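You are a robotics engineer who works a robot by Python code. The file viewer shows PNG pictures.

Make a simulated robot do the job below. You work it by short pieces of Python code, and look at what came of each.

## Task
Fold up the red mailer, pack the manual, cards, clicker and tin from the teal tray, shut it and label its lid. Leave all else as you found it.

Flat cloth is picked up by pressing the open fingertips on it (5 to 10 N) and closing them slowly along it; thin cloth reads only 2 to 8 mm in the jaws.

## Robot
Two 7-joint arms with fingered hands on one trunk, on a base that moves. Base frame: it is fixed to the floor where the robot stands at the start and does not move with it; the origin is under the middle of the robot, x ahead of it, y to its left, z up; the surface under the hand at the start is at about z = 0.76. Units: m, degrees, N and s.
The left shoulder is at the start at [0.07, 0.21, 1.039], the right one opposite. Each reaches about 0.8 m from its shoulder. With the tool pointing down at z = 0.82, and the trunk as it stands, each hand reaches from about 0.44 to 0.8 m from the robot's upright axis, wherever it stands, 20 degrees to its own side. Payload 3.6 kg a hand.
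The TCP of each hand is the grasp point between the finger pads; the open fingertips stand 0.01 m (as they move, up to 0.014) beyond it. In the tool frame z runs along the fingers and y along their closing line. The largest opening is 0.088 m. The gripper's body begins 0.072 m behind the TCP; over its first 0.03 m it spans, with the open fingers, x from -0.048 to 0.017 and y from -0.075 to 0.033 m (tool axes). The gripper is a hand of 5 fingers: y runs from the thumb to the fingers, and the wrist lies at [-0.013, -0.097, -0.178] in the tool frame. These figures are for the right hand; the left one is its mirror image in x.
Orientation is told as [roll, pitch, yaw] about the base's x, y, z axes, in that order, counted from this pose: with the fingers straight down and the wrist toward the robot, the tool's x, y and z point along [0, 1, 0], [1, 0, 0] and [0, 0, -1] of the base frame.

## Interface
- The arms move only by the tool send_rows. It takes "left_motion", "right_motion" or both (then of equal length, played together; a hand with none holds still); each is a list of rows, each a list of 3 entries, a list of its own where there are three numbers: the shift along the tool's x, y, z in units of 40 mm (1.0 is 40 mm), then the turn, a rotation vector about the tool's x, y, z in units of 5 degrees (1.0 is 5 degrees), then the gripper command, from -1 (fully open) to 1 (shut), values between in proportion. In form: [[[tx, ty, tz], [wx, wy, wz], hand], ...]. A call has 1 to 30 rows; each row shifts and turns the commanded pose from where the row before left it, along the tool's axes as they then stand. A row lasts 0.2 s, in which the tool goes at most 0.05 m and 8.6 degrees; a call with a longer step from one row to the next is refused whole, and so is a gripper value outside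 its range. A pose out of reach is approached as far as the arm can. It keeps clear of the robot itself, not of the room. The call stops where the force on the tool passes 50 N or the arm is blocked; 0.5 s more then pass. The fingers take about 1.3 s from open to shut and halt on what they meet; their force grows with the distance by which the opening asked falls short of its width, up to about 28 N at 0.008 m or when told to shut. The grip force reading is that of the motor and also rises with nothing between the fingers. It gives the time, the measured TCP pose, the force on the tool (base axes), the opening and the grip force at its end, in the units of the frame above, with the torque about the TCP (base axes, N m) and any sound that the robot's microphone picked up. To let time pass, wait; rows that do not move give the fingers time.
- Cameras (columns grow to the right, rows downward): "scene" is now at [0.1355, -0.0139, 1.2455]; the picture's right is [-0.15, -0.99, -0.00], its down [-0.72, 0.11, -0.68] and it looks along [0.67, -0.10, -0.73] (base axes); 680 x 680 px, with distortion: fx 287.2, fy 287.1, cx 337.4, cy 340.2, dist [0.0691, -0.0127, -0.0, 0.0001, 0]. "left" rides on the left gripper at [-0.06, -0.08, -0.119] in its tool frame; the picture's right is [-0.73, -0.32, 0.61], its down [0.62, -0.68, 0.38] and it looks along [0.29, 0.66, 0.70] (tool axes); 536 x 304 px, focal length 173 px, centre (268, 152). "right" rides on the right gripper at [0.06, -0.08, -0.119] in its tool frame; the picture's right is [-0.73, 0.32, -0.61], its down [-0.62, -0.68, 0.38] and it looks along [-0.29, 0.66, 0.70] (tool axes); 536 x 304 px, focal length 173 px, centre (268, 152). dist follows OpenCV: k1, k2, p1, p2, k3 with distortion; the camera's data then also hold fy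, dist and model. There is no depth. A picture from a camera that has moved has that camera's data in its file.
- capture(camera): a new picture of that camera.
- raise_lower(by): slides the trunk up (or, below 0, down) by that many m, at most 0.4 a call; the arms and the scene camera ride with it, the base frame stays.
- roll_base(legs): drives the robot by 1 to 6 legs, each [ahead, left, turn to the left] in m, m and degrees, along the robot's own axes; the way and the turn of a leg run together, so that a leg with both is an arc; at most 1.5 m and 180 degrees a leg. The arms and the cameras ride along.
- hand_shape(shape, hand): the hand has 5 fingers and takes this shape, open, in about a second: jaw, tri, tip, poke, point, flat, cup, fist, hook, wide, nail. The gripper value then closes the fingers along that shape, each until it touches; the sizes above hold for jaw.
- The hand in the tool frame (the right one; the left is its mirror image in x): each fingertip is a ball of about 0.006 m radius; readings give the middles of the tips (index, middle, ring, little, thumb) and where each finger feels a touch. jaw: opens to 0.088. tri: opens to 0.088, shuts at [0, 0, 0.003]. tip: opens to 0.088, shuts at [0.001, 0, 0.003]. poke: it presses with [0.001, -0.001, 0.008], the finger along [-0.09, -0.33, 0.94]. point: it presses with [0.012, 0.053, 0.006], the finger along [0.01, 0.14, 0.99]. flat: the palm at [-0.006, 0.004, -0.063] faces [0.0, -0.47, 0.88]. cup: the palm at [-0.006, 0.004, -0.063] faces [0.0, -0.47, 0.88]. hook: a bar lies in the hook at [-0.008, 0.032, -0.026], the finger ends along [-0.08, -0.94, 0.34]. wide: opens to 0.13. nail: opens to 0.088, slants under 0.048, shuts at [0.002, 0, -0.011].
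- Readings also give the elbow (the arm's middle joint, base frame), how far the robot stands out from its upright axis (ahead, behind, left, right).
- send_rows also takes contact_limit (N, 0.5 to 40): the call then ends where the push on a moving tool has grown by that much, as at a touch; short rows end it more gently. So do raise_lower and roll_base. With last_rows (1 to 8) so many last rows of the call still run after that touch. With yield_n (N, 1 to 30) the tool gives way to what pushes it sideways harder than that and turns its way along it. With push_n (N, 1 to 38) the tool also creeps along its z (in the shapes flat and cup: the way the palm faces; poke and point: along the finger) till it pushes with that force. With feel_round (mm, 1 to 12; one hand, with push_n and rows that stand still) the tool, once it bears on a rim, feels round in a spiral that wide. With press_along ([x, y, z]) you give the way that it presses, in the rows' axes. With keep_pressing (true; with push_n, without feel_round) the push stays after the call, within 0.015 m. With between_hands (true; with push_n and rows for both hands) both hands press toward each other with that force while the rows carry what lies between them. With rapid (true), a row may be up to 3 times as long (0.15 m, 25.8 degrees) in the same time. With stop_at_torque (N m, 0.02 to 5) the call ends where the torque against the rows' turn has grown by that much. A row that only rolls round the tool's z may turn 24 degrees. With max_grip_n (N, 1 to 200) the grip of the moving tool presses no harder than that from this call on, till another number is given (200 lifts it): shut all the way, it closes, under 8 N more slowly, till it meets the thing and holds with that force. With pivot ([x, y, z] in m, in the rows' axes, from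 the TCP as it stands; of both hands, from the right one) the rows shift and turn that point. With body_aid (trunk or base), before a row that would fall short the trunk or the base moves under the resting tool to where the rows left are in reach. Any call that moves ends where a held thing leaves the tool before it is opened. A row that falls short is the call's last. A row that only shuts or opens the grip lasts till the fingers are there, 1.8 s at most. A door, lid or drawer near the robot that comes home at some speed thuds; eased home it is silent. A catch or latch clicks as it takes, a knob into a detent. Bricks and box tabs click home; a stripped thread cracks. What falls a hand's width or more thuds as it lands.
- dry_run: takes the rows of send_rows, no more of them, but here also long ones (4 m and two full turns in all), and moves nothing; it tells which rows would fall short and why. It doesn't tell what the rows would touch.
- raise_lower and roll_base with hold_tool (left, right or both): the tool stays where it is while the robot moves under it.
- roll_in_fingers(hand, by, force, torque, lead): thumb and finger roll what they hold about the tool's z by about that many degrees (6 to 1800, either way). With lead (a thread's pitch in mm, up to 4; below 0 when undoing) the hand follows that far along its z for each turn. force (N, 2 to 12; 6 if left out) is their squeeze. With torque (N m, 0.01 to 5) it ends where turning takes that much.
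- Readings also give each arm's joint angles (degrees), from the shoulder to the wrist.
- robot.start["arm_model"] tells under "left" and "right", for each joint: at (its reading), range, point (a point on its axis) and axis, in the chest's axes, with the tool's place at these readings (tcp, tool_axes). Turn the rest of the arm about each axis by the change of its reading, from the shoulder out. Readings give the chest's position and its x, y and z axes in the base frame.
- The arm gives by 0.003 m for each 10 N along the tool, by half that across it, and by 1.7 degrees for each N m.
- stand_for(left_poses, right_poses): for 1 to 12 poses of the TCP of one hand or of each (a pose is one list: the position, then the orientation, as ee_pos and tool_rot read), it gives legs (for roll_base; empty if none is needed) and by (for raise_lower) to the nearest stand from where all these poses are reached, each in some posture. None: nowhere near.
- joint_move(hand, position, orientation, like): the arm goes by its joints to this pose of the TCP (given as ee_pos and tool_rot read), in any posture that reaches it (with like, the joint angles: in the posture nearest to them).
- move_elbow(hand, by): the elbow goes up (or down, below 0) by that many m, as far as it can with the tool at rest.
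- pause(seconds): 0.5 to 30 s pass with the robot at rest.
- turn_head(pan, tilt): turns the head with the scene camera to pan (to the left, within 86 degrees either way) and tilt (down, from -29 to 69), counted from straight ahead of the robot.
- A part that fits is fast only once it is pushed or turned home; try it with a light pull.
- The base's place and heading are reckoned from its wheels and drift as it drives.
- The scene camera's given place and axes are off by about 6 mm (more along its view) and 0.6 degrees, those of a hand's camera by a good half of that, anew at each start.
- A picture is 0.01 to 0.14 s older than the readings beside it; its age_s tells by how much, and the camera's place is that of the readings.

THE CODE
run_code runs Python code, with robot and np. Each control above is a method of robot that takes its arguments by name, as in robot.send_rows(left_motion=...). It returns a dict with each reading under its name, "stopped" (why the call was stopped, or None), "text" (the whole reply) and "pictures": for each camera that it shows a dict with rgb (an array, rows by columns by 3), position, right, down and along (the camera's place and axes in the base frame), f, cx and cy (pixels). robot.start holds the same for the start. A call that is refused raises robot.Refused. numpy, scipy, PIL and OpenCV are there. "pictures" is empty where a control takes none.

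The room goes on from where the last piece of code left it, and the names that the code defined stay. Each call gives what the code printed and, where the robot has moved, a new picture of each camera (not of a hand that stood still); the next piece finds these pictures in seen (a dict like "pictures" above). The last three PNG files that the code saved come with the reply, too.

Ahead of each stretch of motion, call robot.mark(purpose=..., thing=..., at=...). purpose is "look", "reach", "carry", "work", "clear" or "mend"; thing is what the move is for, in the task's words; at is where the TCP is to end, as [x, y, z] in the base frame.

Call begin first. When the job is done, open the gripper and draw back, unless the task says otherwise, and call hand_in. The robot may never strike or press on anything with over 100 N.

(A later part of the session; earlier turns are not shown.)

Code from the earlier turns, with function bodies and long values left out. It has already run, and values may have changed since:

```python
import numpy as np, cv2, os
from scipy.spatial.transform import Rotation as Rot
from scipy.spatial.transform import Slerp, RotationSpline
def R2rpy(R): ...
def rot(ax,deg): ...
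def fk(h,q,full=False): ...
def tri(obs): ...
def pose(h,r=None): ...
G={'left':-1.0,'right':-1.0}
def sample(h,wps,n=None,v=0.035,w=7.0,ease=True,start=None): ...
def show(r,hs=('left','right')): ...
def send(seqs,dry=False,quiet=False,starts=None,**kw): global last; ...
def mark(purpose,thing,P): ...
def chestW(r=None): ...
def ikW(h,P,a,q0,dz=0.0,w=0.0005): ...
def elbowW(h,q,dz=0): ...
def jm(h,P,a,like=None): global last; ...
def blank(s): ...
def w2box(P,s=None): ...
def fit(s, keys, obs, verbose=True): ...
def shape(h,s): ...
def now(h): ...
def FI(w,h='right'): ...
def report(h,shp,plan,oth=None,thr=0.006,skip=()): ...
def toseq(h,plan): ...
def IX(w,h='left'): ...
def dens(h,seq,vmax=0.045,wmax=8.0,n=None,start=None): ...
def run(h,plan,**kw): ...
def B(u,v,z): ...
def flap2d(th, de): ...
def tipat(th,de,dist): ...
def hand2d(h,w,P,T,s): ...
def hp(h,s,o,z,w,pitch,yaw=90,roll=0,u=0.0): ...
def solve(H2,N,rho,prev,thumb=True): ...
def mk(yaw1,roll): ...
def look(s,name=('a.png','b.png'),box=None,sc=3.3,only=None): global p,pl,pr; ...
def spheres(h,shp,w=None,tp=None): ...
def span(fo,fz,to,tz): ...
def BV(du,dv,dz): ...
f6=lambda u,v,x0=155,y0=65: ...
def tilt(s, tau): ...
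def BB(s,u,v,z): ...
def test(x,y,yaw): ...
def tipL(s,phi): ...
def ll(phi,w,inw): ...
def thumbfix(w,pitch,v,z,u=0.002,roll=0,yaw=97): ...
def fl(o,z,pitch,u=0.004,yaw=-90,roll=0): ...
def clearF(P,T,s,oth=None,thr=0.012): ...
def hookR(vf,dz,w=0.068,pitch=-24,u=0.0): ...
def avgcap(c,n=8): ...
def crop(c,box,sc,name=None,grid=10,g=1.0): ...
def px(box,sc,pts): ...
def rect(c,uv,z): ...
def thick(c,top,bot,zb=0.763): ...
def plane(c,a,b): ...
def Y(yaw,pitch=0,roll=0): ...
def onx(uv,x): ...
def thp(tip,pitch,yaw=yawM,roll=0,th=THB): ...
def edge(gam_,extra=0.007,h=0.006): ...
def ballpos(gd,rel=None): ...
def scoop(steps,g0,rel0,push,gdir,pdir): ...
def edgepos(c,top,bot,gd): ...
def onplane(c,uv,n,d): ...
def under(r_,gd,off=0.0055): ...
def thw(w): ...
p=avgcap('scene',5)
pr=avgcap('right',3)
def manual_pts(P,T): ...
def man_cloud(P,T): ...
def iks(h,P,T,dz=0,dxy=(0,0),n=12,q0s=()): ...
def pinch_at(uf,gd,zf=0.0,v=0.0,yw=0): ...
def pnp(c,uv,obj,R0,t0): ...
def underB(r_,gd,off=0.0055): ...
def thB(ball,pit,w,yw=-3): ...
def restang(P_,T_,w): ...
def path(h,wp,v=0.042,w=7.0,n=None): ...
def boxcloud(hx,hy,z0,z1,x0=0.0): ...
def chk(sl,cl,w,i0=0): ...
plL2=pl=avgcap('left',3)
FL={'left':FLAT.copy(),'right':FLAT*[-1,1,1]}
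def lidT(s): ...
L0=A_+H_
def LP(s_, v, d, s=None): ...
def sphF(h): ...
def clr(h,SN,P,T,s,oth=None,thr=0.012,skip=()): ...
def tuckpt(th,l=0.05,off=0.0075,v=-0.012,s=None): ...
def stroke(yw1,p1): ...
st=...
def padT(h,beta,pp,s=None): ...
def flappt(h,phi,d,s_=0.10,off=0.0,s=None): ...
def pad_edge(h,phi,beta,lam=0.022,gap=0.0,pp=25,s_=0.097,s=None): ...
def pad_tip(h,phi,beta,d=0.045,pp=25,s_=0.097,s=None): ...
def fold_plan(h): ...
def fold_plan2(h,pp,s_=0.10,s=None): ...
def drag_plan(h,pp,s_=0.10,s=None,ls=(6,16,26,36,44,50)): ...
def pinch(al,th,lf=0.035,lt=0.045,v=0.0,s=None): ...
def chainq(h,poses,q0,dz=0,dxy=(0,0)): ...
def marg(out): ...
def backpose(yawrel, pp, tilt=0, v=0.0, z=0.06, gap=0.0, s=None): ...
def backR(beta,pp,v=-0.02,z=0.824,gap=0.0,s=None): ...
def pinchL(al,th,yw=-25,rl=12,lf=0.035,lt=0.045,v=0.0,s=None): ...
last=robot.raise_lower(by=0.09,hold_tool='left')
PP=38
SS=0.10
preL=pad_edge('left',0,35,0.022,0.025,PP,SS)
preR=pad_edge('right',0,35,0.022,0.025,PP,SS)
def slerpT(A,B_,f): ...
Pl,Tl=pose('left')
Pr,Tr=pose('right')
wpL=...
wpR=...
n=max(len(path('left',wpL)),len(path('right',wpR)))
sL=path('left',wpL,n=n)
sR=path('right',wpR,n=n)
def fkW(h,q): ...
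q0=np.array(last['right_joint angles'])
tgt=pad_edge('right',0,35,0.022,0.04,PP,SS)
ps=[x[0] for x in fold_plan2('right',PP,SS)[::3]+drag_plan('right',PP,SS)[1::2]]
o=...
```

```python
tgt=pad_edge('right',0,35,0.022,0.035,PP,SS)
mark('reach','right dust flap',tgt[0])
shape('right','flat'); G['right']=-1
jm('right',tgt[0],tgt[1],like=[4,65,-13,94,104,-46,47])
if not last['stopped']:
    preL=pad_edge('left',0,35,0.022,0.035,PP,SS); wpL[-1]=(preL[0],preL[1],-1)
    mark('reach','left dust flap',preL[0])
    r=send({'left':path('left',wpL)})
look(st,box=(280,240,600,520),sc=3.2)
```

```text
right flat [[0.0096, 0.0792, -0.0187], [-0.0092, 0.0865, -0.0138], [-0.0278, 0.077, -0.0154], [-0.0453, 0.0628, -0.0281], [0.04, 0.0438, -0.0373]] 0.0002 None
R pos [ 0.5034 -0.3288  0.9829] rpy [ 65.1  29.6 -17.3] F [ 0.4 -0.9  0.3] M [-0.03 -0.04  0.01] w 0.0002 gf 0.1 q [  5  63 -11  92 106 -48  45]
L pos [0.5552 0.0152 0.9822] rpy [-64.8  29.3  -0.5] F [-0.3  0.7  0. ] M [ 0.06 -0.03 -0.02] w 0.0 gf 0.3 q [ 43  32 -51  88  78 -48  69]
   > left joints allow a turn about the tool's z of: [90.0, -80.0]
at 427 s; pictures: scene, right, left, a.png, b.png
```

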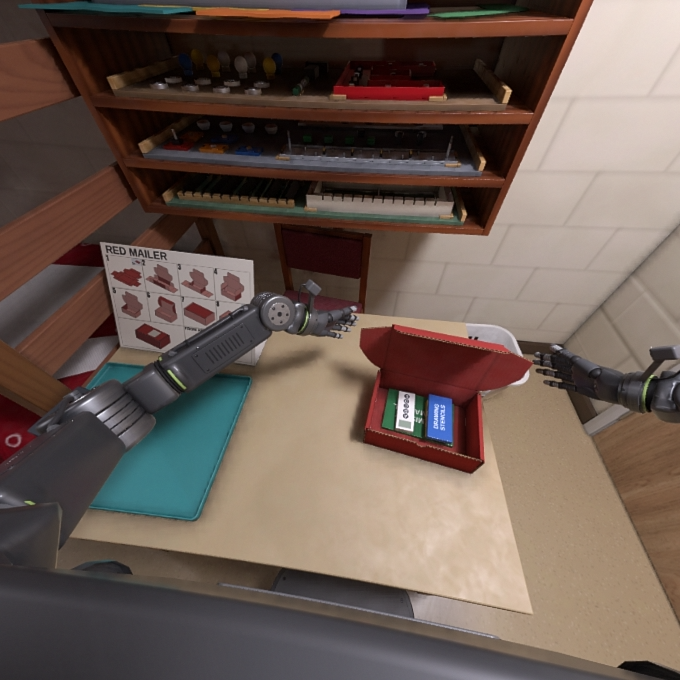

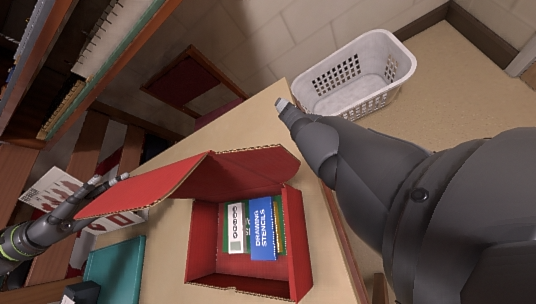

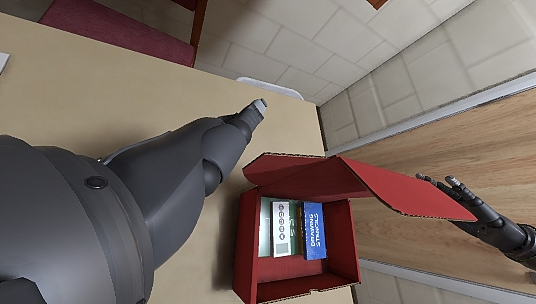

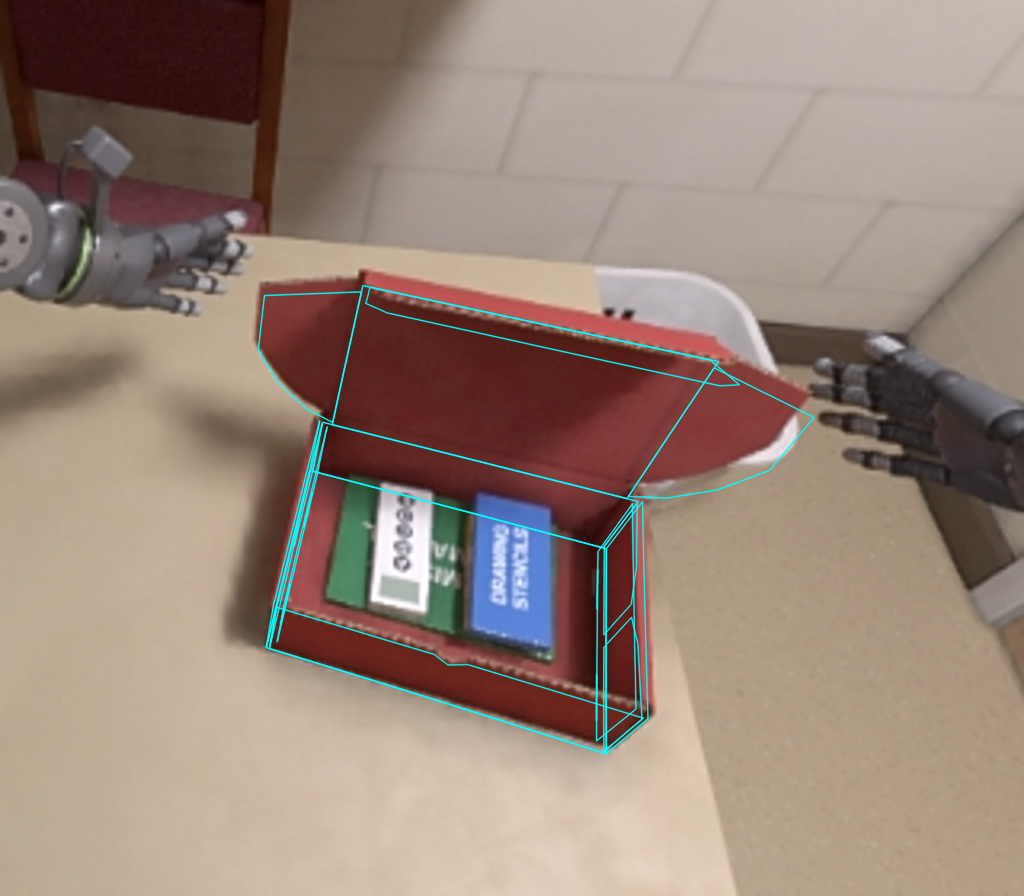

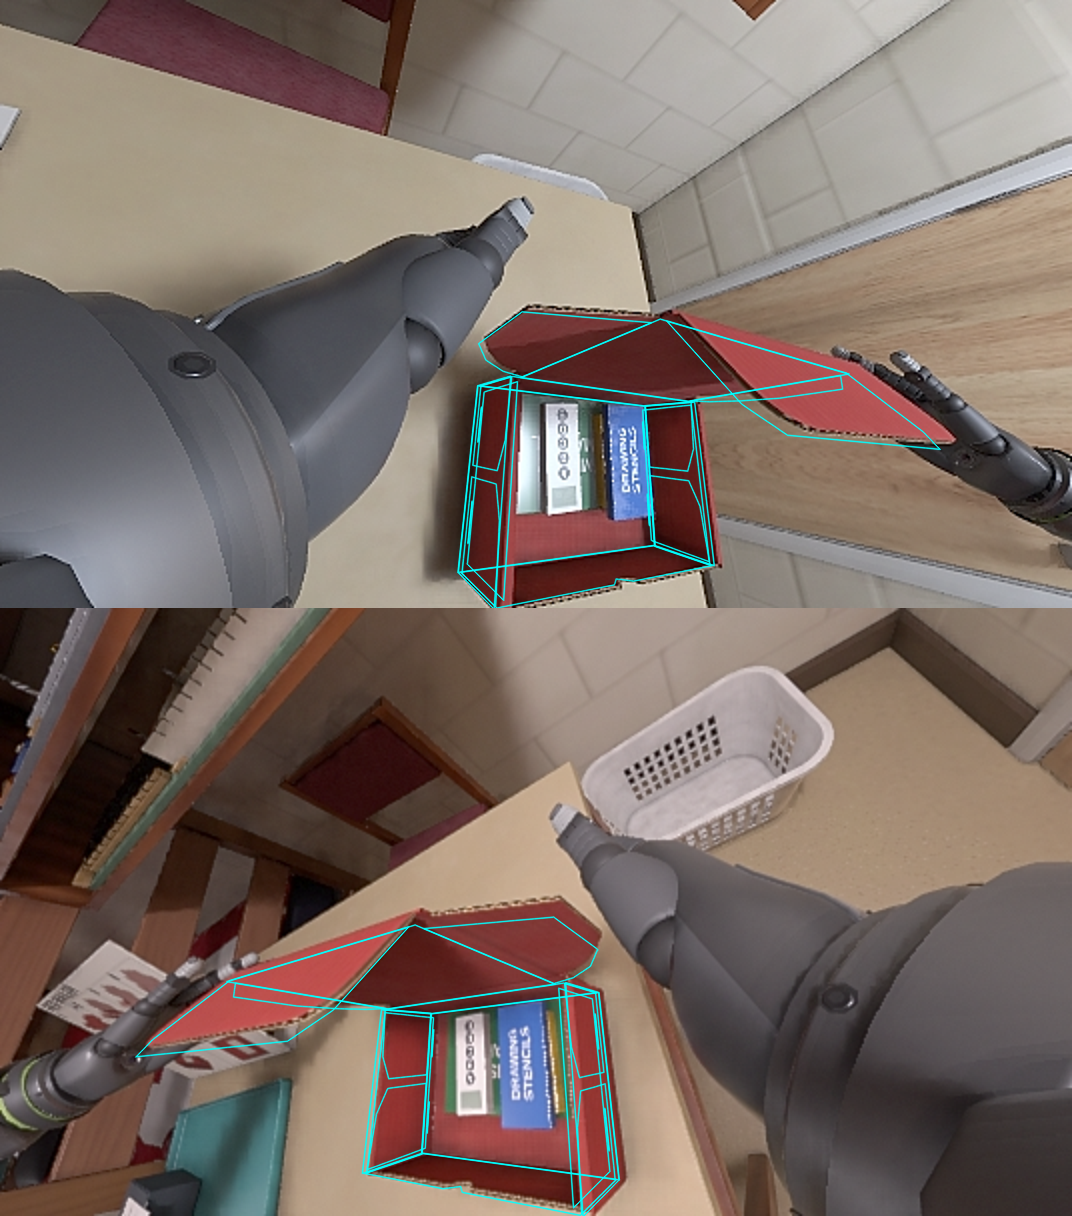

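```python
crop(pl,(220,130,500,304),4,'c1.png',g=1.0); crop(pr,(50,130,330,304),4,'c2.png',g=1.0); crop(p,(345,310,545,485),5,'c3.png',g=1.0)
```

```text
at 427 s; pictures: c1.png, c2.png, c3.png
```

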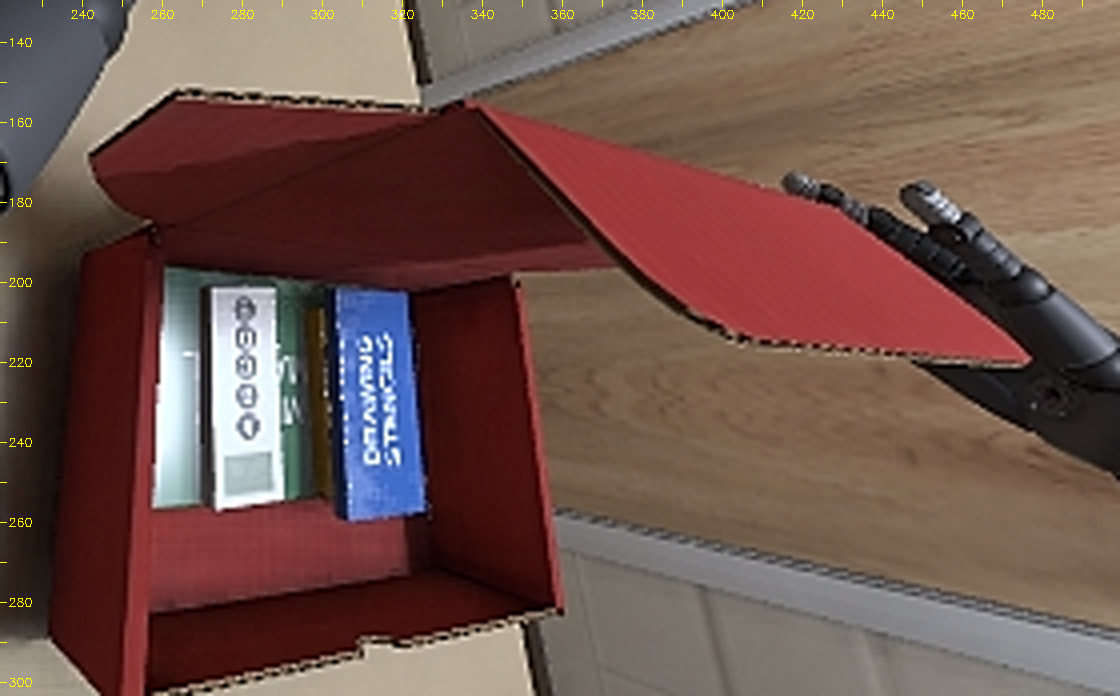

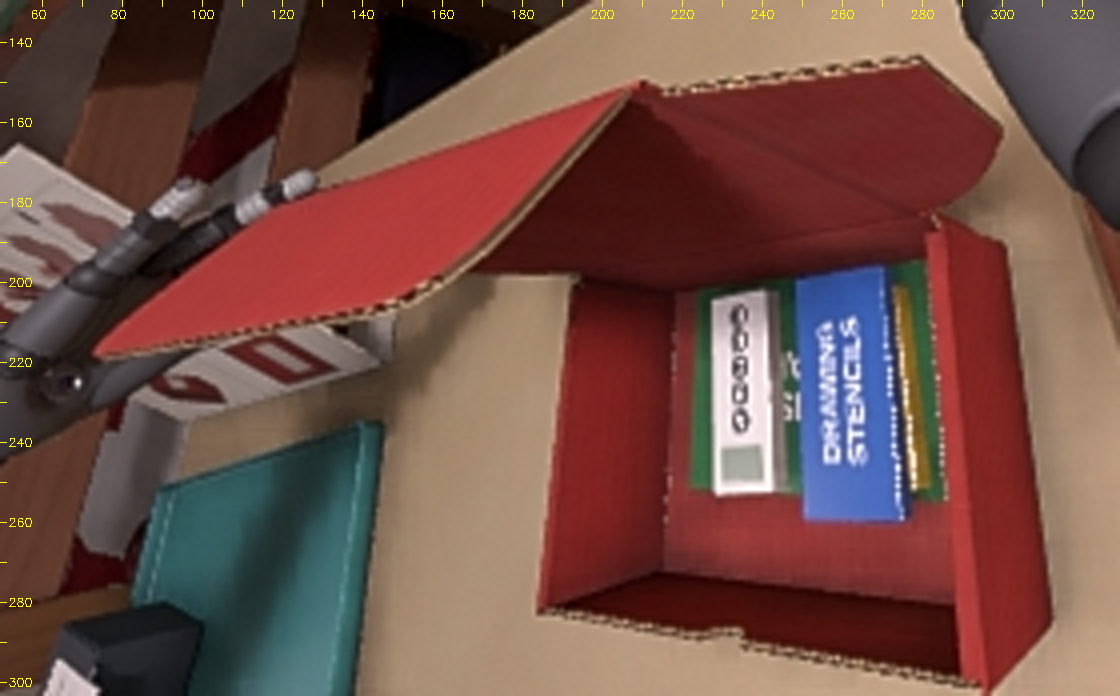

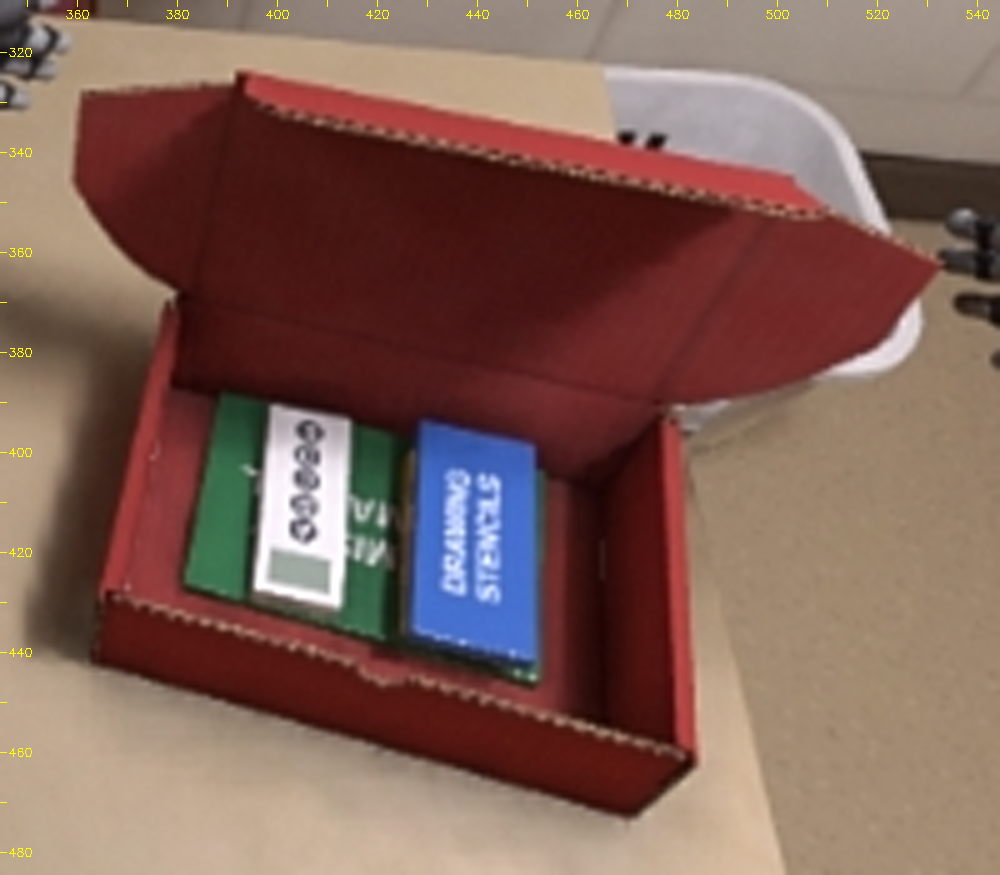

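```python
oL=(pl,np.array([220,130]),4,[('dL',4,180,92),('dL',3,92,160),('tuck',0,465,103),('f',5,560,610),('base',0,50,637)])
oR=(pr,np.array([50,130]),4,[('dR',4,920,62),('dR',3,1003,130),('tuck',5,642,85),('f',1,540,607),('base',1,1052,620),('f',5,985,690)])
oS=(p,np.array([345,310]),5,[('dL',4,82,93),('dL',3,75,180),('dR',4,940,265),('tuck',0,242,75),('tuck',5,792,178),('f',1,104,595),('f',5,690,757),('base',0,93,660),('base',1,632,815)])
s1=fit(st,['x','y','yaw','lid','f','dL','dR'],[oL,oR])
s2=fit(st,['x','y','yaw','lid','f','dL','dR'],[oS])
s3=fit(st,['x','y','yaw','lid','f','dL','dR','b'],[oL,oR,oS])
for nm,a_,b_,c_ in (('tin FL',(342,520),(805,520),(413,635)),('tin FR',(428,512),(905,520),(533,660))):
    X,e=tri([(pl,px((220,130),4,[a_])[0]),(pr,px((50,130),4,[b_])[0]),(p,px((345,310),5,[c_])[0])]); print(nm,np.round(w2box(X,s3),3),e)
for k in ('dL','dR'): print(k,np.round(blank(s1)[k][1][3:5],4).tolist(),np.round(blank(s2)[k][1][3:5],4).tolist(),np.round(blank(s3)[k][1][3:5],4).tolist())
```

```text
{'x': 0.4699, 'y': -0.1554, 'yaw': -8.2263, 'b': 90, 'f': 91.158, 'efR': 90, 'ebR': 90, 'ebL': 90, 'efL': 90, 'lid': -6.9422, 'sR': 90, 'iR': 180, 'sL': 90, 'iL': 180, 'tuck': 58, 'dL': -1.932, 'dR': -2.3661} res [ 0.3 -0.6  0.   0.8 -0.8  1.  -2.1 -1.6  0.4 -1.9  1.  -1.7  1.3  1.7
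 -1.7 -0.2 -0.5  1.9  0.6  0.9 -1.3  0. ]
{'x': 0.4761, 'y': -0.1503, 'yaw': -7.8001, 'b': 90, 'f': 89.7947, 'efR': 90, 'ebR': 90, 'ebL': 90, 'efL': 90, 'lid': -7.9553, 'sR': 90, 'iR': 180, 'sL': 90, 'iL': 180, 'tuck': 58, 'dL': -2.423, 'dR': -1.5441} res [ 1.7  0.2  0.8  0.8 -1.   0.3  2.3  0.7 -3.3  0.5  1.7  0.4 -1.   0.1
  0.5 -0.2 -1.  -0.3]
{'x': 0.4713, 'y': -0.1535, 'yaw': -8.2149, 'b': 85.2728, 'f': 90.9146, 'efR': 90, 'ebR': 90, 'ebL': 90, 'efL': 90, 'lid': -0.0944, 'sR': 90, 'iR': 180, 'sL': 90, 'iL': 180, 'tuck': 58, 'dL': 1.0548, 'dR': -0.2999} res [-1.3 -0.6 -1.3 -0.7 -2.1 -0.9 -2.8 -1.9 -0.7 -2.5 -1.1 -1.7 -0.6  0.
 -3.3 -1.3 -1.1  1.3 -0.7 -0.1 -2.8 -0.9  2.9  2.6  2.2  2.4  2.2  3.5
  4.   2.7 -0.4  3.4  2.9  1.6  0.8  2.3  1.5  1.6  0.6  2.5]
tin FL [-0.041 -0.017  0.799] [0.0022, 0.0025, 0.0034]
tin FR [-0.039 -0.072  0.803] [0.0043, 0.0045, 0.006]
dL [[0.586, 0.0086, 0.9057], [0.5931, 0.0076, 0.9643]] [[0.5927, 0.0143, 0.9055], [0.6008, 0.0132, 0.9639]] [[0.5878, 0.0105, 0.9061], [0.5927, 0.0098, 0.9649]]
dR [[0.5353, -0.3457, 0.9057], [0.5424, -0.3467, 0.9642]] [[0.5432, -0.3401, 0.9056], [0.5512, -0.3412, 0.964]] [[0.5382, -0.344, 0.906], [0.5431, -0.3447, 0.9648]]
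at 427 s; pictures: none, as the robot has not moved
```

```python
st=dict(st,x=0.471,y=-0.154,yaw=-8.2,b=85.5,lid=-0.5,f=89.5,tuck=58)
FP={h:fold_plan2(h,PP,SS) for h in ('left','right')}
for h in FP:
    for (P,T),ph in FP[h]:
        s_=dict(st,dL=ph,dR=ph); print(h,ph,np.round(P,3),np.round(R2rpy(T)),clr(h,sphF(h),P,T,s_,thr=0.008))
    for l,b_ in ((6,88),(16,90),(26,90),(36,90),(44,90),(50,90),(54,90)):
        s_=dict(st,lid=l,b=b_,dL=96,dR=96); P,T=pad_tip(h,96,14,0.045,PP,SS,s_); print(h,'lid',l,np.round(P,3),clr(h,sphF(h),P,T,s_,thr=0.01))
```

```text
left 0 [ 0.542 -0.012  0.983] [-65.  30.   0.] ['dL:f2_8 4']
left 0 [ 0.537 -0.018  0.983] [-65.  30.   0.] ['dL:f2_8 -3']
left 10 [ 0.525 -0.018  0.984] [-65.  30.   1.] ['dL:f2_8 -3']
left 22 [ 0.513 -0.024  0.985] [-65.  30.   5.] ['dL:f2_8 -3']
left 35 [ 0.501 -0.032  0.986] [-65.  30.   9.] ['dL:f2_8 -4']
left 48 [ 0.49  -0.043  0.987] [-65.  30.  11.] ['dL:f2_8 -5']
left 62 [ 0.48  -0.056  0.988] [-65.  30.  13.] ['dL:f2_8 -5']
left 75 [ 0.475 -0.071  0.986] [-65.  30.  16.] ['dL:f0_8 -5']
left 86 [ 0.473 -0.082  0.987] [-65.  30.  19.] ['dL:f0_8 -5']
left 96 [ 0.472 -0.092  0.987] [-65.  30.  21.] ['dL:f0_8 -5']
left lid 6 [ 0.453 -0.089  0.98 ] ['tuck:th_10 10', 'dL:f0_8 -6']
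left lid 16 [ 0.432 -0.086  0.967] ['tuck:th_10 2', 'dL:f0_8 -6']
left lid 26 [ 0.419 -0.084  0.953] ['tuck:th_7 -4', 'dL:f0_8 -6']
left lid 36 [ 0.408 -0.083  0.937] ['lid:th_10 8', 'tuck:th_8 -5', 'dL:f0_8 -7']
left lid 44 [ 0.401 -0.082  0.924] ['lid:th_10 -2', 'tuck:th_9 -6', 'dL:f0_8 -7']
left lid 50 [ 0.398 -0.081  0.913] ['lid:th_10 -7', 'tuck:th_9 -6', 'dL:f0_8 -7']
left lid 54 [ 0.396 -0.081  0.905] ['f:f3_8 8', 'lid:th_9 -8', 'tuck:th_9 -6', 'efL:f3_8 7', 'sL:f3_8 4', 'iL:f3_8 5', 'dL:f0_8 -7']
right 0 [ 0.499 -0.311  0.983] [ 65.  30. -17.] ['dR:f2_8 4']
right 0 [ 0.495 -0.303  0.983] [ 65.  30. -17.] ['dR:f2_8 -3']
right 10 [ 0.485 -0.3    0.984] [ 65.  30. -18.] ['dR:f2_8 -3']
right 22 [ 0.475 -0.291  0.985] [ 65.  30. -22.] ['dR:f2_8 -3']
right 35 [ 0.466 -0.279  0.986] [ 65.  30. -26.] ['dR:f2_8 -4']
right 48 [ 0.457 -0.266  0.987] [ 65.  30. -28.] ['dR:f2_8 -5']
right 62 [ 0.452 -0.25   0.988] [ 65.  30. -30.] ['dR:f2_8 -5']
right 75 [ 0.451 -0.235  0.986] [ 65.  30. -33.] ['dR:f0_8 -5']
right 86 [ 0.453 -0.224  0.987] [ 65.  30. -36.] ['dR:f0_8 -5']
right 96 [ 0.455 -0.214  0.987] [ 65.  30. -38.] ['dR:f0_8 -5']
right lid 6 [ 0.436 -0.211  0.98 ] ['tuck:th_10 10', 'dR:f0_8 -6']
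right lid 16 [ 0.414 -0.208  0.967] ['tuck:th_10 2', 'dR:f0_8 -6']
right lid 26 [ 0.401 -0.206  0.953] ['tuck:th_7 -4', 'dR:f0_8 -6']
right lid 36 [ 0.39  -0.205  0.937] ['lid:th_10 8', 'tuck:th_8 -5', 'dR:f0_8 -7']
right lid 44 [ 0.384 -0.204  0.924] ['lid:th_10 -2', 'tuck:th_9 -6', 'dR:f0_8 -7']
right lid 50 [ 0.38  -0.203  0.913] ['lid:th_10 -7', 'tuck:th_9 -6', 'dR:f0_8 -7']
right lid 54 [ 0.378 -0.203  0.905] ['f:f3_8 8', 'lid:th_9 -8', 'tuck:th_9 -6', 'efR:f3_8 7', 'sR:f3_8 4', 'iR:f3_8 5', 'dR:f0_8 -7']
at 427 s; pictures: none, as the robot has not moved
```

```python
def tippose(h,phi,beta,s,d=0.045,s_=SS,pp=PP,pen=0.003,tilt=0):
    T_,hh,n=padT(h,beta,pp,s); sg=1 if h=='left' else -1
    T_=rot(rot([0,0,1],s['yaw'])@np.array([1.,0,0]),-sg*tilt)@T_
    c=flappt(h,phi,d,s_,0.0,s); nrm=(flappt(h,phi,d,s_,0.01,s)-c)/0.01
    tips=FL[h][:4]@T_.T; m=tips[1]; lead=((tips-m)@nrm).min()
    return c+nrm*(0.0071-pen-lead)-m,T_
for be,ti in ((24,0),(24,6),(28,0)):
    h='left'; print(be,ti)
    for l,b_ in ((-0.5,85.5),(16,90),(26,90),(36,90),(44,90),(50,90)):
        s_=dict(st,lid=l,b=b_,dL=96,dR=96); P,T=tippose(h,96,be,s_,s_=0.105,tilt=ti)
        tp=[(np.linalg.inv(lidT(s_))@np.r_[P+T@x,1])[:3]-[L0,0,0] for x in FL[h]]
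        print('  lid',l,np.round(P,3),clr(h,sphF(h),P,T,s_,thr=0.008),np.round(np.array(tp)*1000).astype(int).tolist())
```

```text
24 0
  lid -0.5 [ 0.466 -0.079  0.992] ['dL:f0_8 -5'] [[125, 109, 45], [105, 114, 46], [95, 118, 65], [91, 129, 88], [173, 111, 63]]
  lid 16 [ 0.424 -0.072  0.972] ['tuck:th_10 0', 'dL:f0_8 -5'] [[123, 110, 38], [105, 115, 46], [102, 119, 67], [107, 130, 91], [174, 112, 38]]
  lid 26 [ 0.41  -0.07   0.958] ['tuck:th_10 -2', 'dL:f0_8 -5'] [[122, 110, 35], [105, 115, 46], [106, 119, 68], [115, 130, 90], [172, 112, 26]]
  lid 36 [ 0.399 -0.068  0.941] ['tuck:th_10 -2', 'dL:f0_8 -5'] [[120, 111, 32], [105, 115, 46], [110, 119, 67], [123, 131, 87], [168, 113, 15]]
  lid 44 [ 0.392 -0.067  0.927] ['lid:th_10 1', 'tuck:th_10 -1', 'dL:f0_8 -5'] [[118, 111, 31], [105, 115, 46], [113, 119, 66], [128, 131, 84], [163, 113, 6]]
  lid 50 [ 0.388 -0.066  0.916] ['lid:th_10 -6', 'tuck:th_10 -1', 'dL:f0_8 -5'] [[116, 111, 29], [105, 116, 46], [115, 120, 65], [132, 131, 82], [158, 113, 1]]
24 6
  lid -0.5 [ 0.467 -0.076  0.996] ['dL:f0_8 -5'] [[125, 109, 45], [105, 112, 45], [94, 115, 65], [89, 126, 88], [172, 117, 63]]
  lid 16 [ 0.425 -0.07   0.976] ['tuck:th_10 4', 'dL:f0_8 -5'] [[124, 110, 38], [105, 113, 46], [102, 116, 67], [106, 127, 91], [174, 117, 38]]
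  lid 26 [ 0.411 -0.067  0.962] ['tuck:th_10 3', 'dL:f0_8 -5'] [[122, 110, 35], [105, 113, 46], [106, 116, 67], [114, 127, 90], [172, 118, 26]]
  lid 36 [ 0.399 -0.065  0.945] ['tuck:th_10 4', 'dL:f0_8 -5'] [[120, 111, 32], [105, 113, 46], [110, 116, 67], [121, 128, 88], [168, 118, 15]]
  lid 44 [ 0.392 -0.064  0.931] ['lid:th_10 3', 'tuck:th_10 4', 'dL:f0_8 -5'] [[118, 111, 30], [105, 113, 46], [113, 117, 66], [127, 128, 85], [163, 118, 6]]
  lid 50 [ 0.388 -0.063  0.92 ] ['lid:th_10 -1', 'tuck:th_10 4', 'dL:f0_8 -5'] [[116, 111, 29], [105, 114, 46], [115, 117, 65], [131, 128, 83], [158, 118, 1]]
28 0
  lid -0.5 [ 0.464 -0.074  0.992] ['dL:f0_8 -5'] [[125, 109, 45], [105, 114, 46], [95, 119, 65], [91, 133, 87], [173, 112, 64]]
  lid 16 [ 0.422 -0.067  0.972] ['tuck:th_10 1', 'dL:f0_8 -5'] [[123, 110, 38], [105, 115, 46], [102, 120, 67], [107, 133, 90], [174, 113, 38]]
  lid 26 [ 0.408 -0.065  0.958] ['tuck:th_10 -1', 'dL:f0_8 -5'] [[122, 110, 35], [105, 115, 46], [106, 121, 67], [115, 134, 89], [172, 113, 26]]
  lid 36 [ 0.397 -0.063  0.941] ['tuck:th_10 -1', 'dL:f0_8 -5'] [[120, 111, 33], [105, 115, 46], [110, 121, 67], [122, 134, 86], [168, 114, 15]]
  lid 44 [ 0.39  -0.062  0.927] ['lid:th_10 2', 'tuck:th_10 -0', 'dL:f0_8 -5'] [[118, 111, 31], [105, 116, 46], [113, 121, 66], [127, 134, 84], [163, 114, 7]]
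  lid 50 [ 0.386 -0.061  0.916] ['lid:th_10 -5', 'tuck:th_10 -0', 'dL:f0_8 -5'] [[116, 111, 30], [105, 116, 46], [115, 121, 65], [131, 134, 81], [158, 114, 1]]
at 427 s; pictures: none, as the robot has not moved
```

```python
def fold3(h,s):
    o=[(pad_edge(h,0,35,0.031,0.012,PP,0.093,s),0)]
    for ph,be in ((0,35),(10,34),(22,30),(35,26),(48,24)):
        o.append((pad_edge(h,ph,be,0.030,0.001,PP,0.093,s),ph))
    o.append((tippose(h,62,22,s,0.040,0.096,pen=0.001,tilt=3),62))
    return o
F3={h:fold3(h,st) for h in ('left','right')}
for (P,T),ph in F3['left']: print(ph,np.round(P,4),clr('left',sphF('left'),P,T,dict(st,dL=ph),thr=0.008))
seq={}
for h in F3:
    a_=sample(h,[(F3[h][0][0][0],F3[h][0][0][1],-1)],n=2,ease=False)
    b_=sample(h,[(P,T,-1) for (P,T),ph in F3[h][1:]],n=14,v=0.02,start=F3[h][0][0])
    seq[h]=a_+b_
print(len(seq['left']),len(seq['right']))
r=send(seq,dry=True)
if 'every row' in r['text']:
    mark('work','dust flaps',seq['left'][-1][0])
    r=send(seq)
    print(r['left_touch'],r['right_touch'])
    look(dict(st,dL=62,dR=62),box=(280,240,600,520),sc=3.2)
```

```text
0 [ 0.5508 -0.0149  0.9757] []
0 [ 0.5425 -0.0223  0.9757] ['dL:f2_7 3']
10 [ 0.5313 -0.0224  0.9768] ['dL:f2_7 2']
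22 [ 0.5196 -0.0276  0.978 ] ['dL:f2_7 2']
35 [ 0.5077 -0.036   0.9791] ['dL:f2_8 1']
48 [ 0.4962 -0.0459  0.9801] ['dL:f2_8 -1']
62 [ 0.4878 -0.0541  0.9834] ['dL:f2_8 -1']
16 16
every row is in reach
left fingertips at the last pose, as now bent (base frame): [[0.596, -0.216, 0.958], [0.594, -0.211, 0.937], [0.577, -0.207, 0.928], [0.549, -0.2, 0.925], [0.581, -0.211, 1.0]]
right fingertips at the last pose, as now bent (base frame): [[0.591, -0.495, 0.957], [0.588, -0.5, 0.936], [0.571, -0.504, 0.927], [0.543, -0.51, 0.924], [0.576, -0.502, 0.999]]
L pos [ 0.4885 -0.0546  0.9839] rpy [-67.7  30.7  12.4] F [-0.1  3.4  0.4] M [0.24 0.01 0.17] w 0.0 gf 0.0 q [ 30  28 -52 110  35 -50 112]
R pos [ 0.4569 -0.2547  0.9834] rpy [ 67.8  30.1 -28.8] F [-0.6 -2.   1.2] M [-0.17  0.02 -0.12] w 0.0002 gf 0.1 q [-15  69  -9 118  70 -24  93]
   > left_touch: [[-0.0065, 0.0504, -0.0363], -, [0.0276, 0.0585, -0.0359], [0.0435, 0.066, -0.0277], -]
   > right_touch: [[0.0063, 0.0501, -0.0353], -, [-0.0271, 0.0578, -0.034], [-0.0434, 0.0643, -0.0266], -]
   > left joints allow a turn about the tool's z of: [150.0, -140.0]
   > right joints allow a turn about the tool's z of: [110.0, -120.0]
[[-0.0065, 0.0504, -0.0363], None, [0.0276, 0.0585, -0.0359], [0.0435, 0.066, -0.0277], None] [[0.0063, 0.0501, -0.0353], None, [-0.0271, 0.0578, -0.034], [-0.0434, 0.0643, -0.0266], None]
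at 431 s; pictures: scene, right, left, a.png, b.png
```

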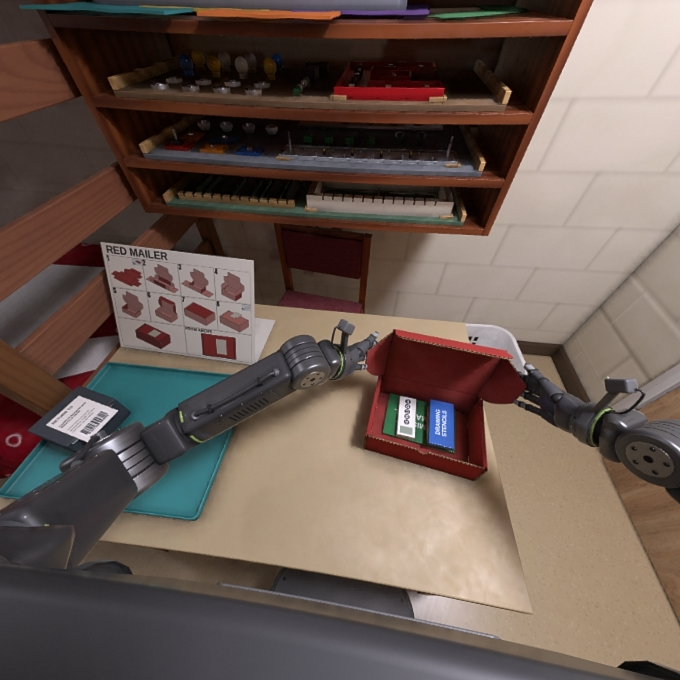

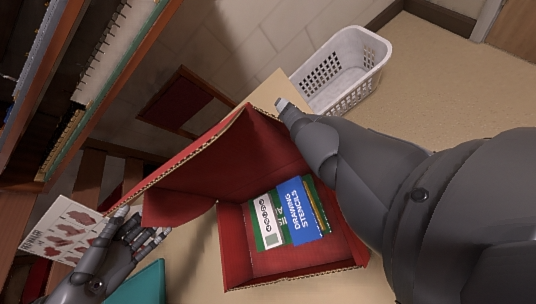

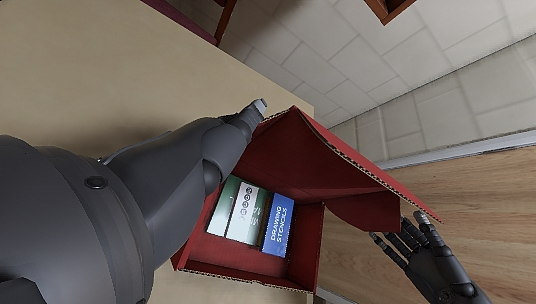

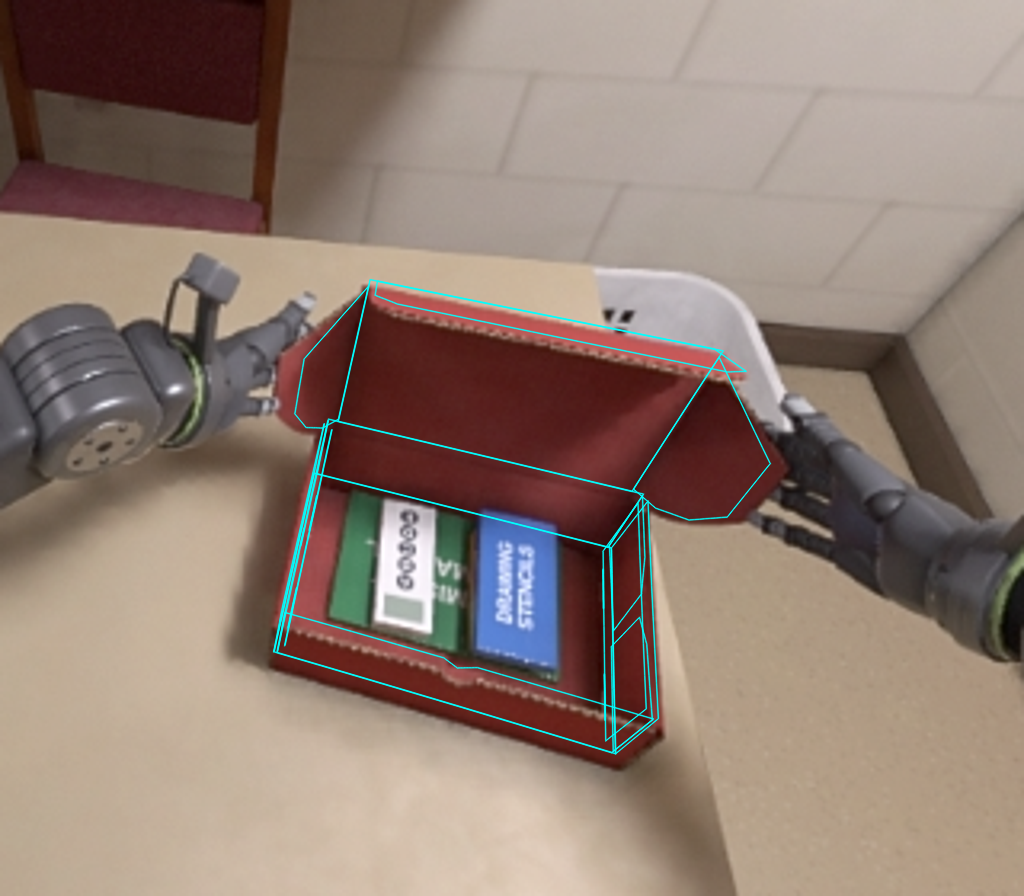

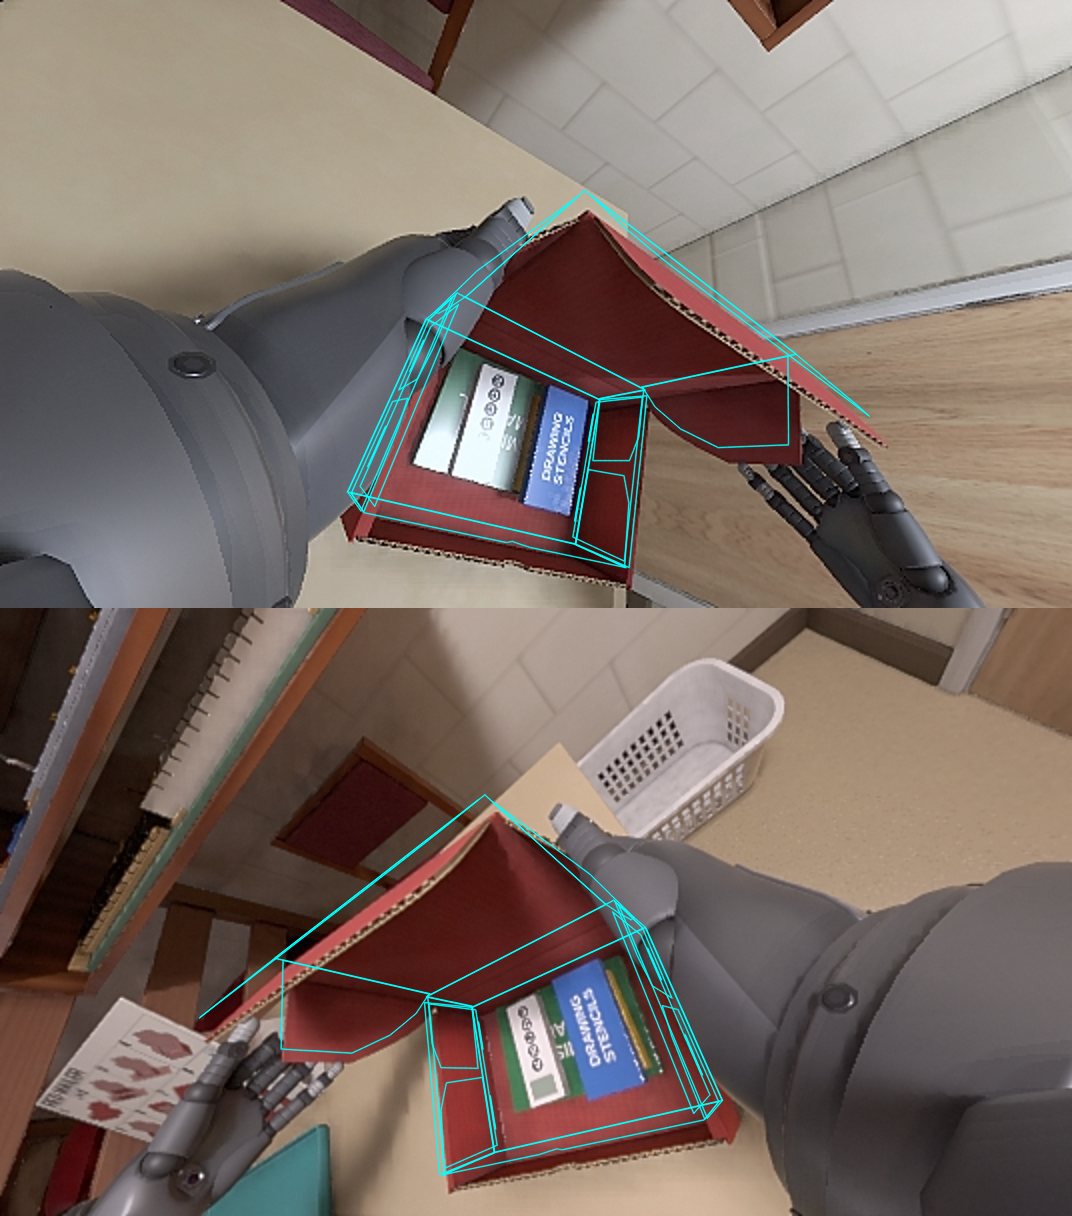

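```python
crop(pl,(160,90,460,304),3.6,'c1.png'); crop(pr,(90,90,390,304),3.6,'c2.png'); crop(p,(345,310,545,485),5,'c3.png')
print(last['left_fingertips'],last['right_fingertips'])
```

```text
[[-0.01, 0.0789, -0.0199], [0.0081, 0.0888, -0.0159], [0.026, 0.0813, -0.0186], [0.0448, 0.0624, -0.029], [-0.0343, 0.0468, -0.0387]] [[0.0104, 0.079, -0.0177], [-0.0093, 0.0888, -0.016], [-0.0265, 0.0804, -0.0179], [-0.0463, 0.0619, -0.028], [0.0339, 0.048, -0.0399]]
at 431 s; pictures: c1.png, c2.png, c3.png
```

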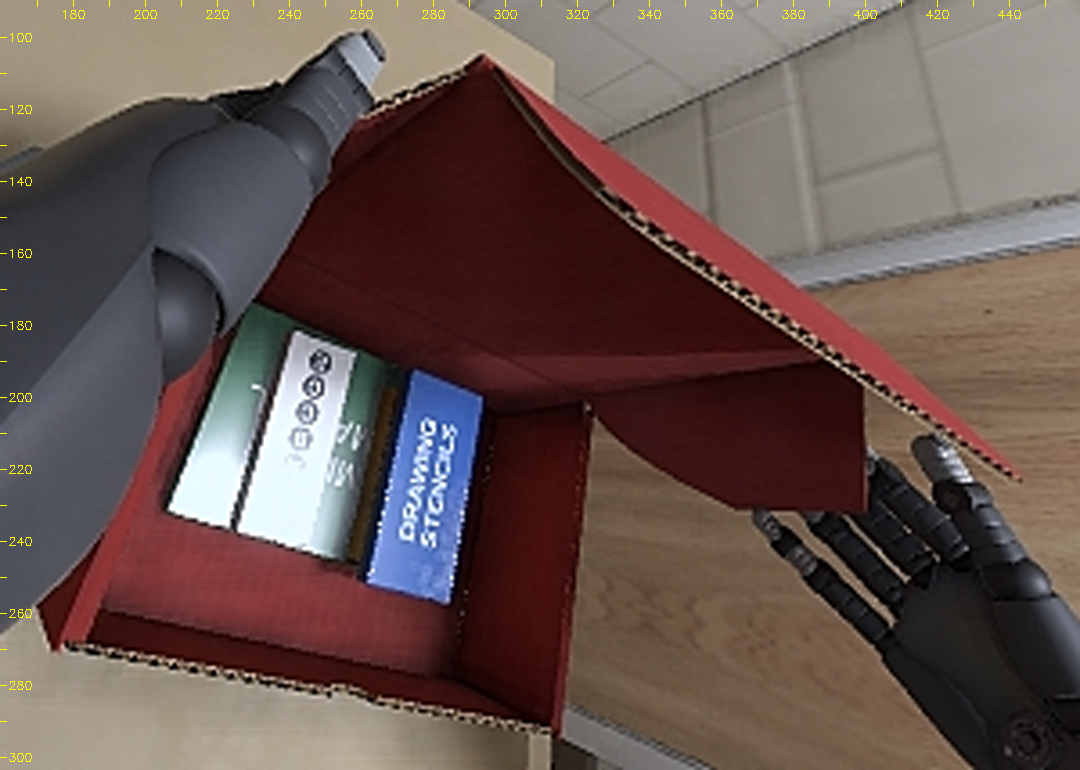

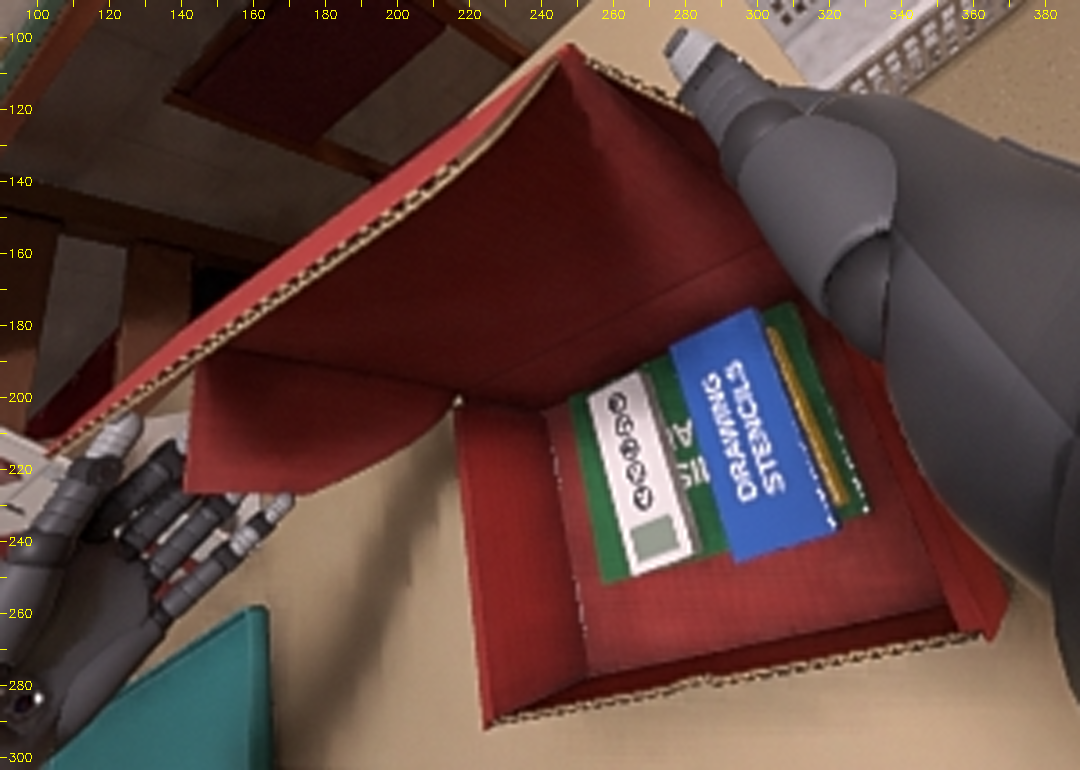

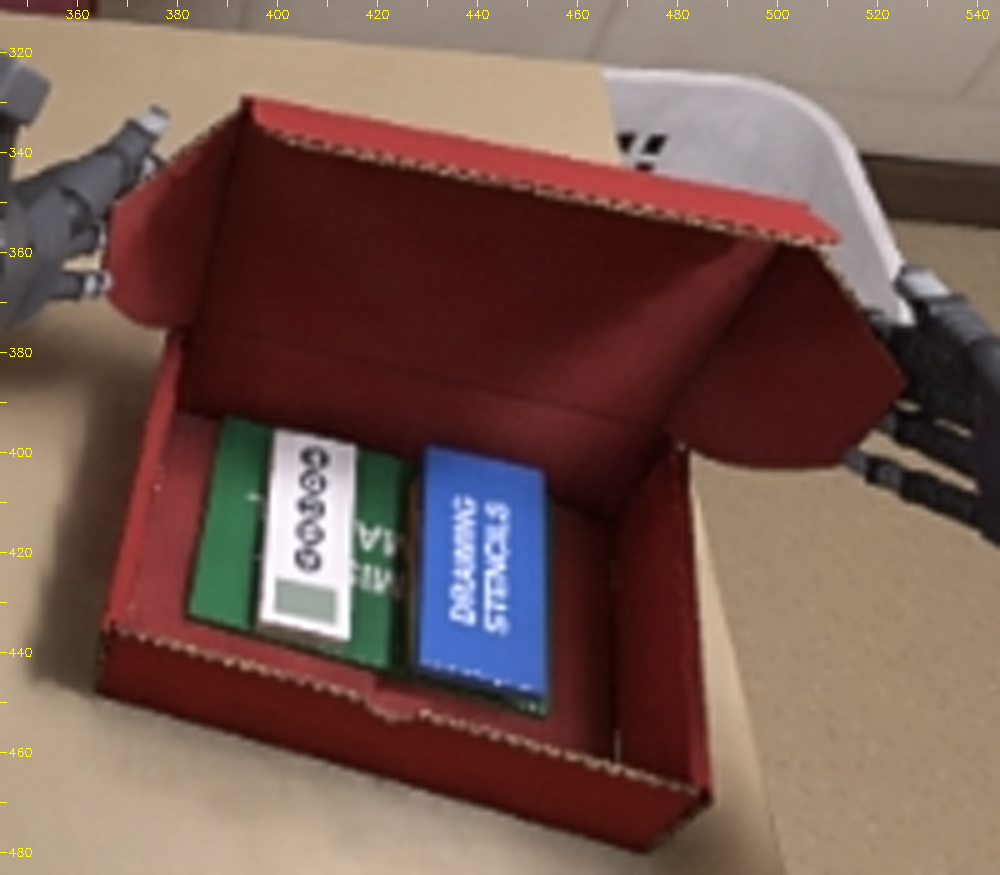

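```python
oL=(pl,np.array([160,90]),3.6,[('dR',4,866,512),('dR',3,740,510),('tuck',0,485,60),('f',5,556,735),('f',1,58,648),('dR',0,588,400)])
oR=(pr,np.array([90,90]),3.6,[('dL',4,185,492),('dL',3,305,492),('tuck',5,568,47),('f',1,488,724),('f',5,990,636),('dL',0,460,393)])
oS=(p,np.array([345,310]),5,[('dL',4,112,205),('dR',4,906,380),('tuck',0,247,98),('tuck',5,806,206),('f',1,106,628),('f',5,708,795),('base',0,98,692),('base',1,645,852)])
K=['x','y','yaw','lid','f','dL','dR','b']
s1=fit(dict(st,dL=50,dR=50),K,[oL,oR]); s2=fit(dict(st,dL=50,dR=50),K[:-1],[oS])
def inlid(X,s): return (np.linalg.inv(lidT(s))@np.r_[X,1])[:3]-[L0,0,0]
for h in ('left','right'):
    P,T=pose(h); print(h,[np.round(inlid(P+T@np.array(x),s1)*1000).astype(int).tolist() for x in last[h+'_fingertips']],'touch',[np.round(inlid(P+T@np.array(x),s1)*1000).astype(int).tolist() for x in last[h+'_touch'] if x])
```

```text
{'x': 0.4417, 'y': -0.1555, 'yaw': -8.5763, 'b': 77.4523, 'f': 99.8443, 'efR': 90, 'ebR': 90, 'ebL': 90, 'efL': 90, 'lid': 5.3762, 'sR': 90, 'iR': 180, 'sL': 90, 'iL': 180, 'tuck': 58, 'dL': 55.4746, 'dR': 52.1388} res [-1.6 -2.3 -1.9 -0.2  1.9  3.  -1.1  0.1  4.3 -0.6 -1.9  1.3 -1.6 -1.
  0.8  1.6 -1.1 -1.  -1.2  1.  -2.8  2.5 -0.2  0.1]
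{'x': 0.4601, 'y': -0.1531, 'yaw': -7.5953, 'b': 85.5, 'f': 90.3182, 'efR': 90, 'ebR': 90, 'ebL': 90, 'efL': 90, 'lid': -1.461, 'sR': 90, 'iR': 180, 'sL': 90, 'iL': 180, 'tuck': 58, 'dL': 45.8017, 'dR': 52.0928} res [ 0.7 -0.7  0.1  0.3  2.5  1.2 -3.1  0.4  2.3  0.6 -1.5  0.   0.4  0.2
 -0.9 -0.3]
left [[120, 148, 15], [100, 150, 15], [88, 154, 30], [83, 161, 57], [160, 151, 35]] touch [[134, 155, 45], [101, 163, 54], [82, 161, 53]]
right [[120, -134, 16], [99, -139, 16], [88, -142, 31], [81, -149, 58], [160, -141, 36]] touch [[134, -143, 46], [101, -150, 54], [82, -148, 55]]
at 431 s; pictures: none, as the robot has not moved
```

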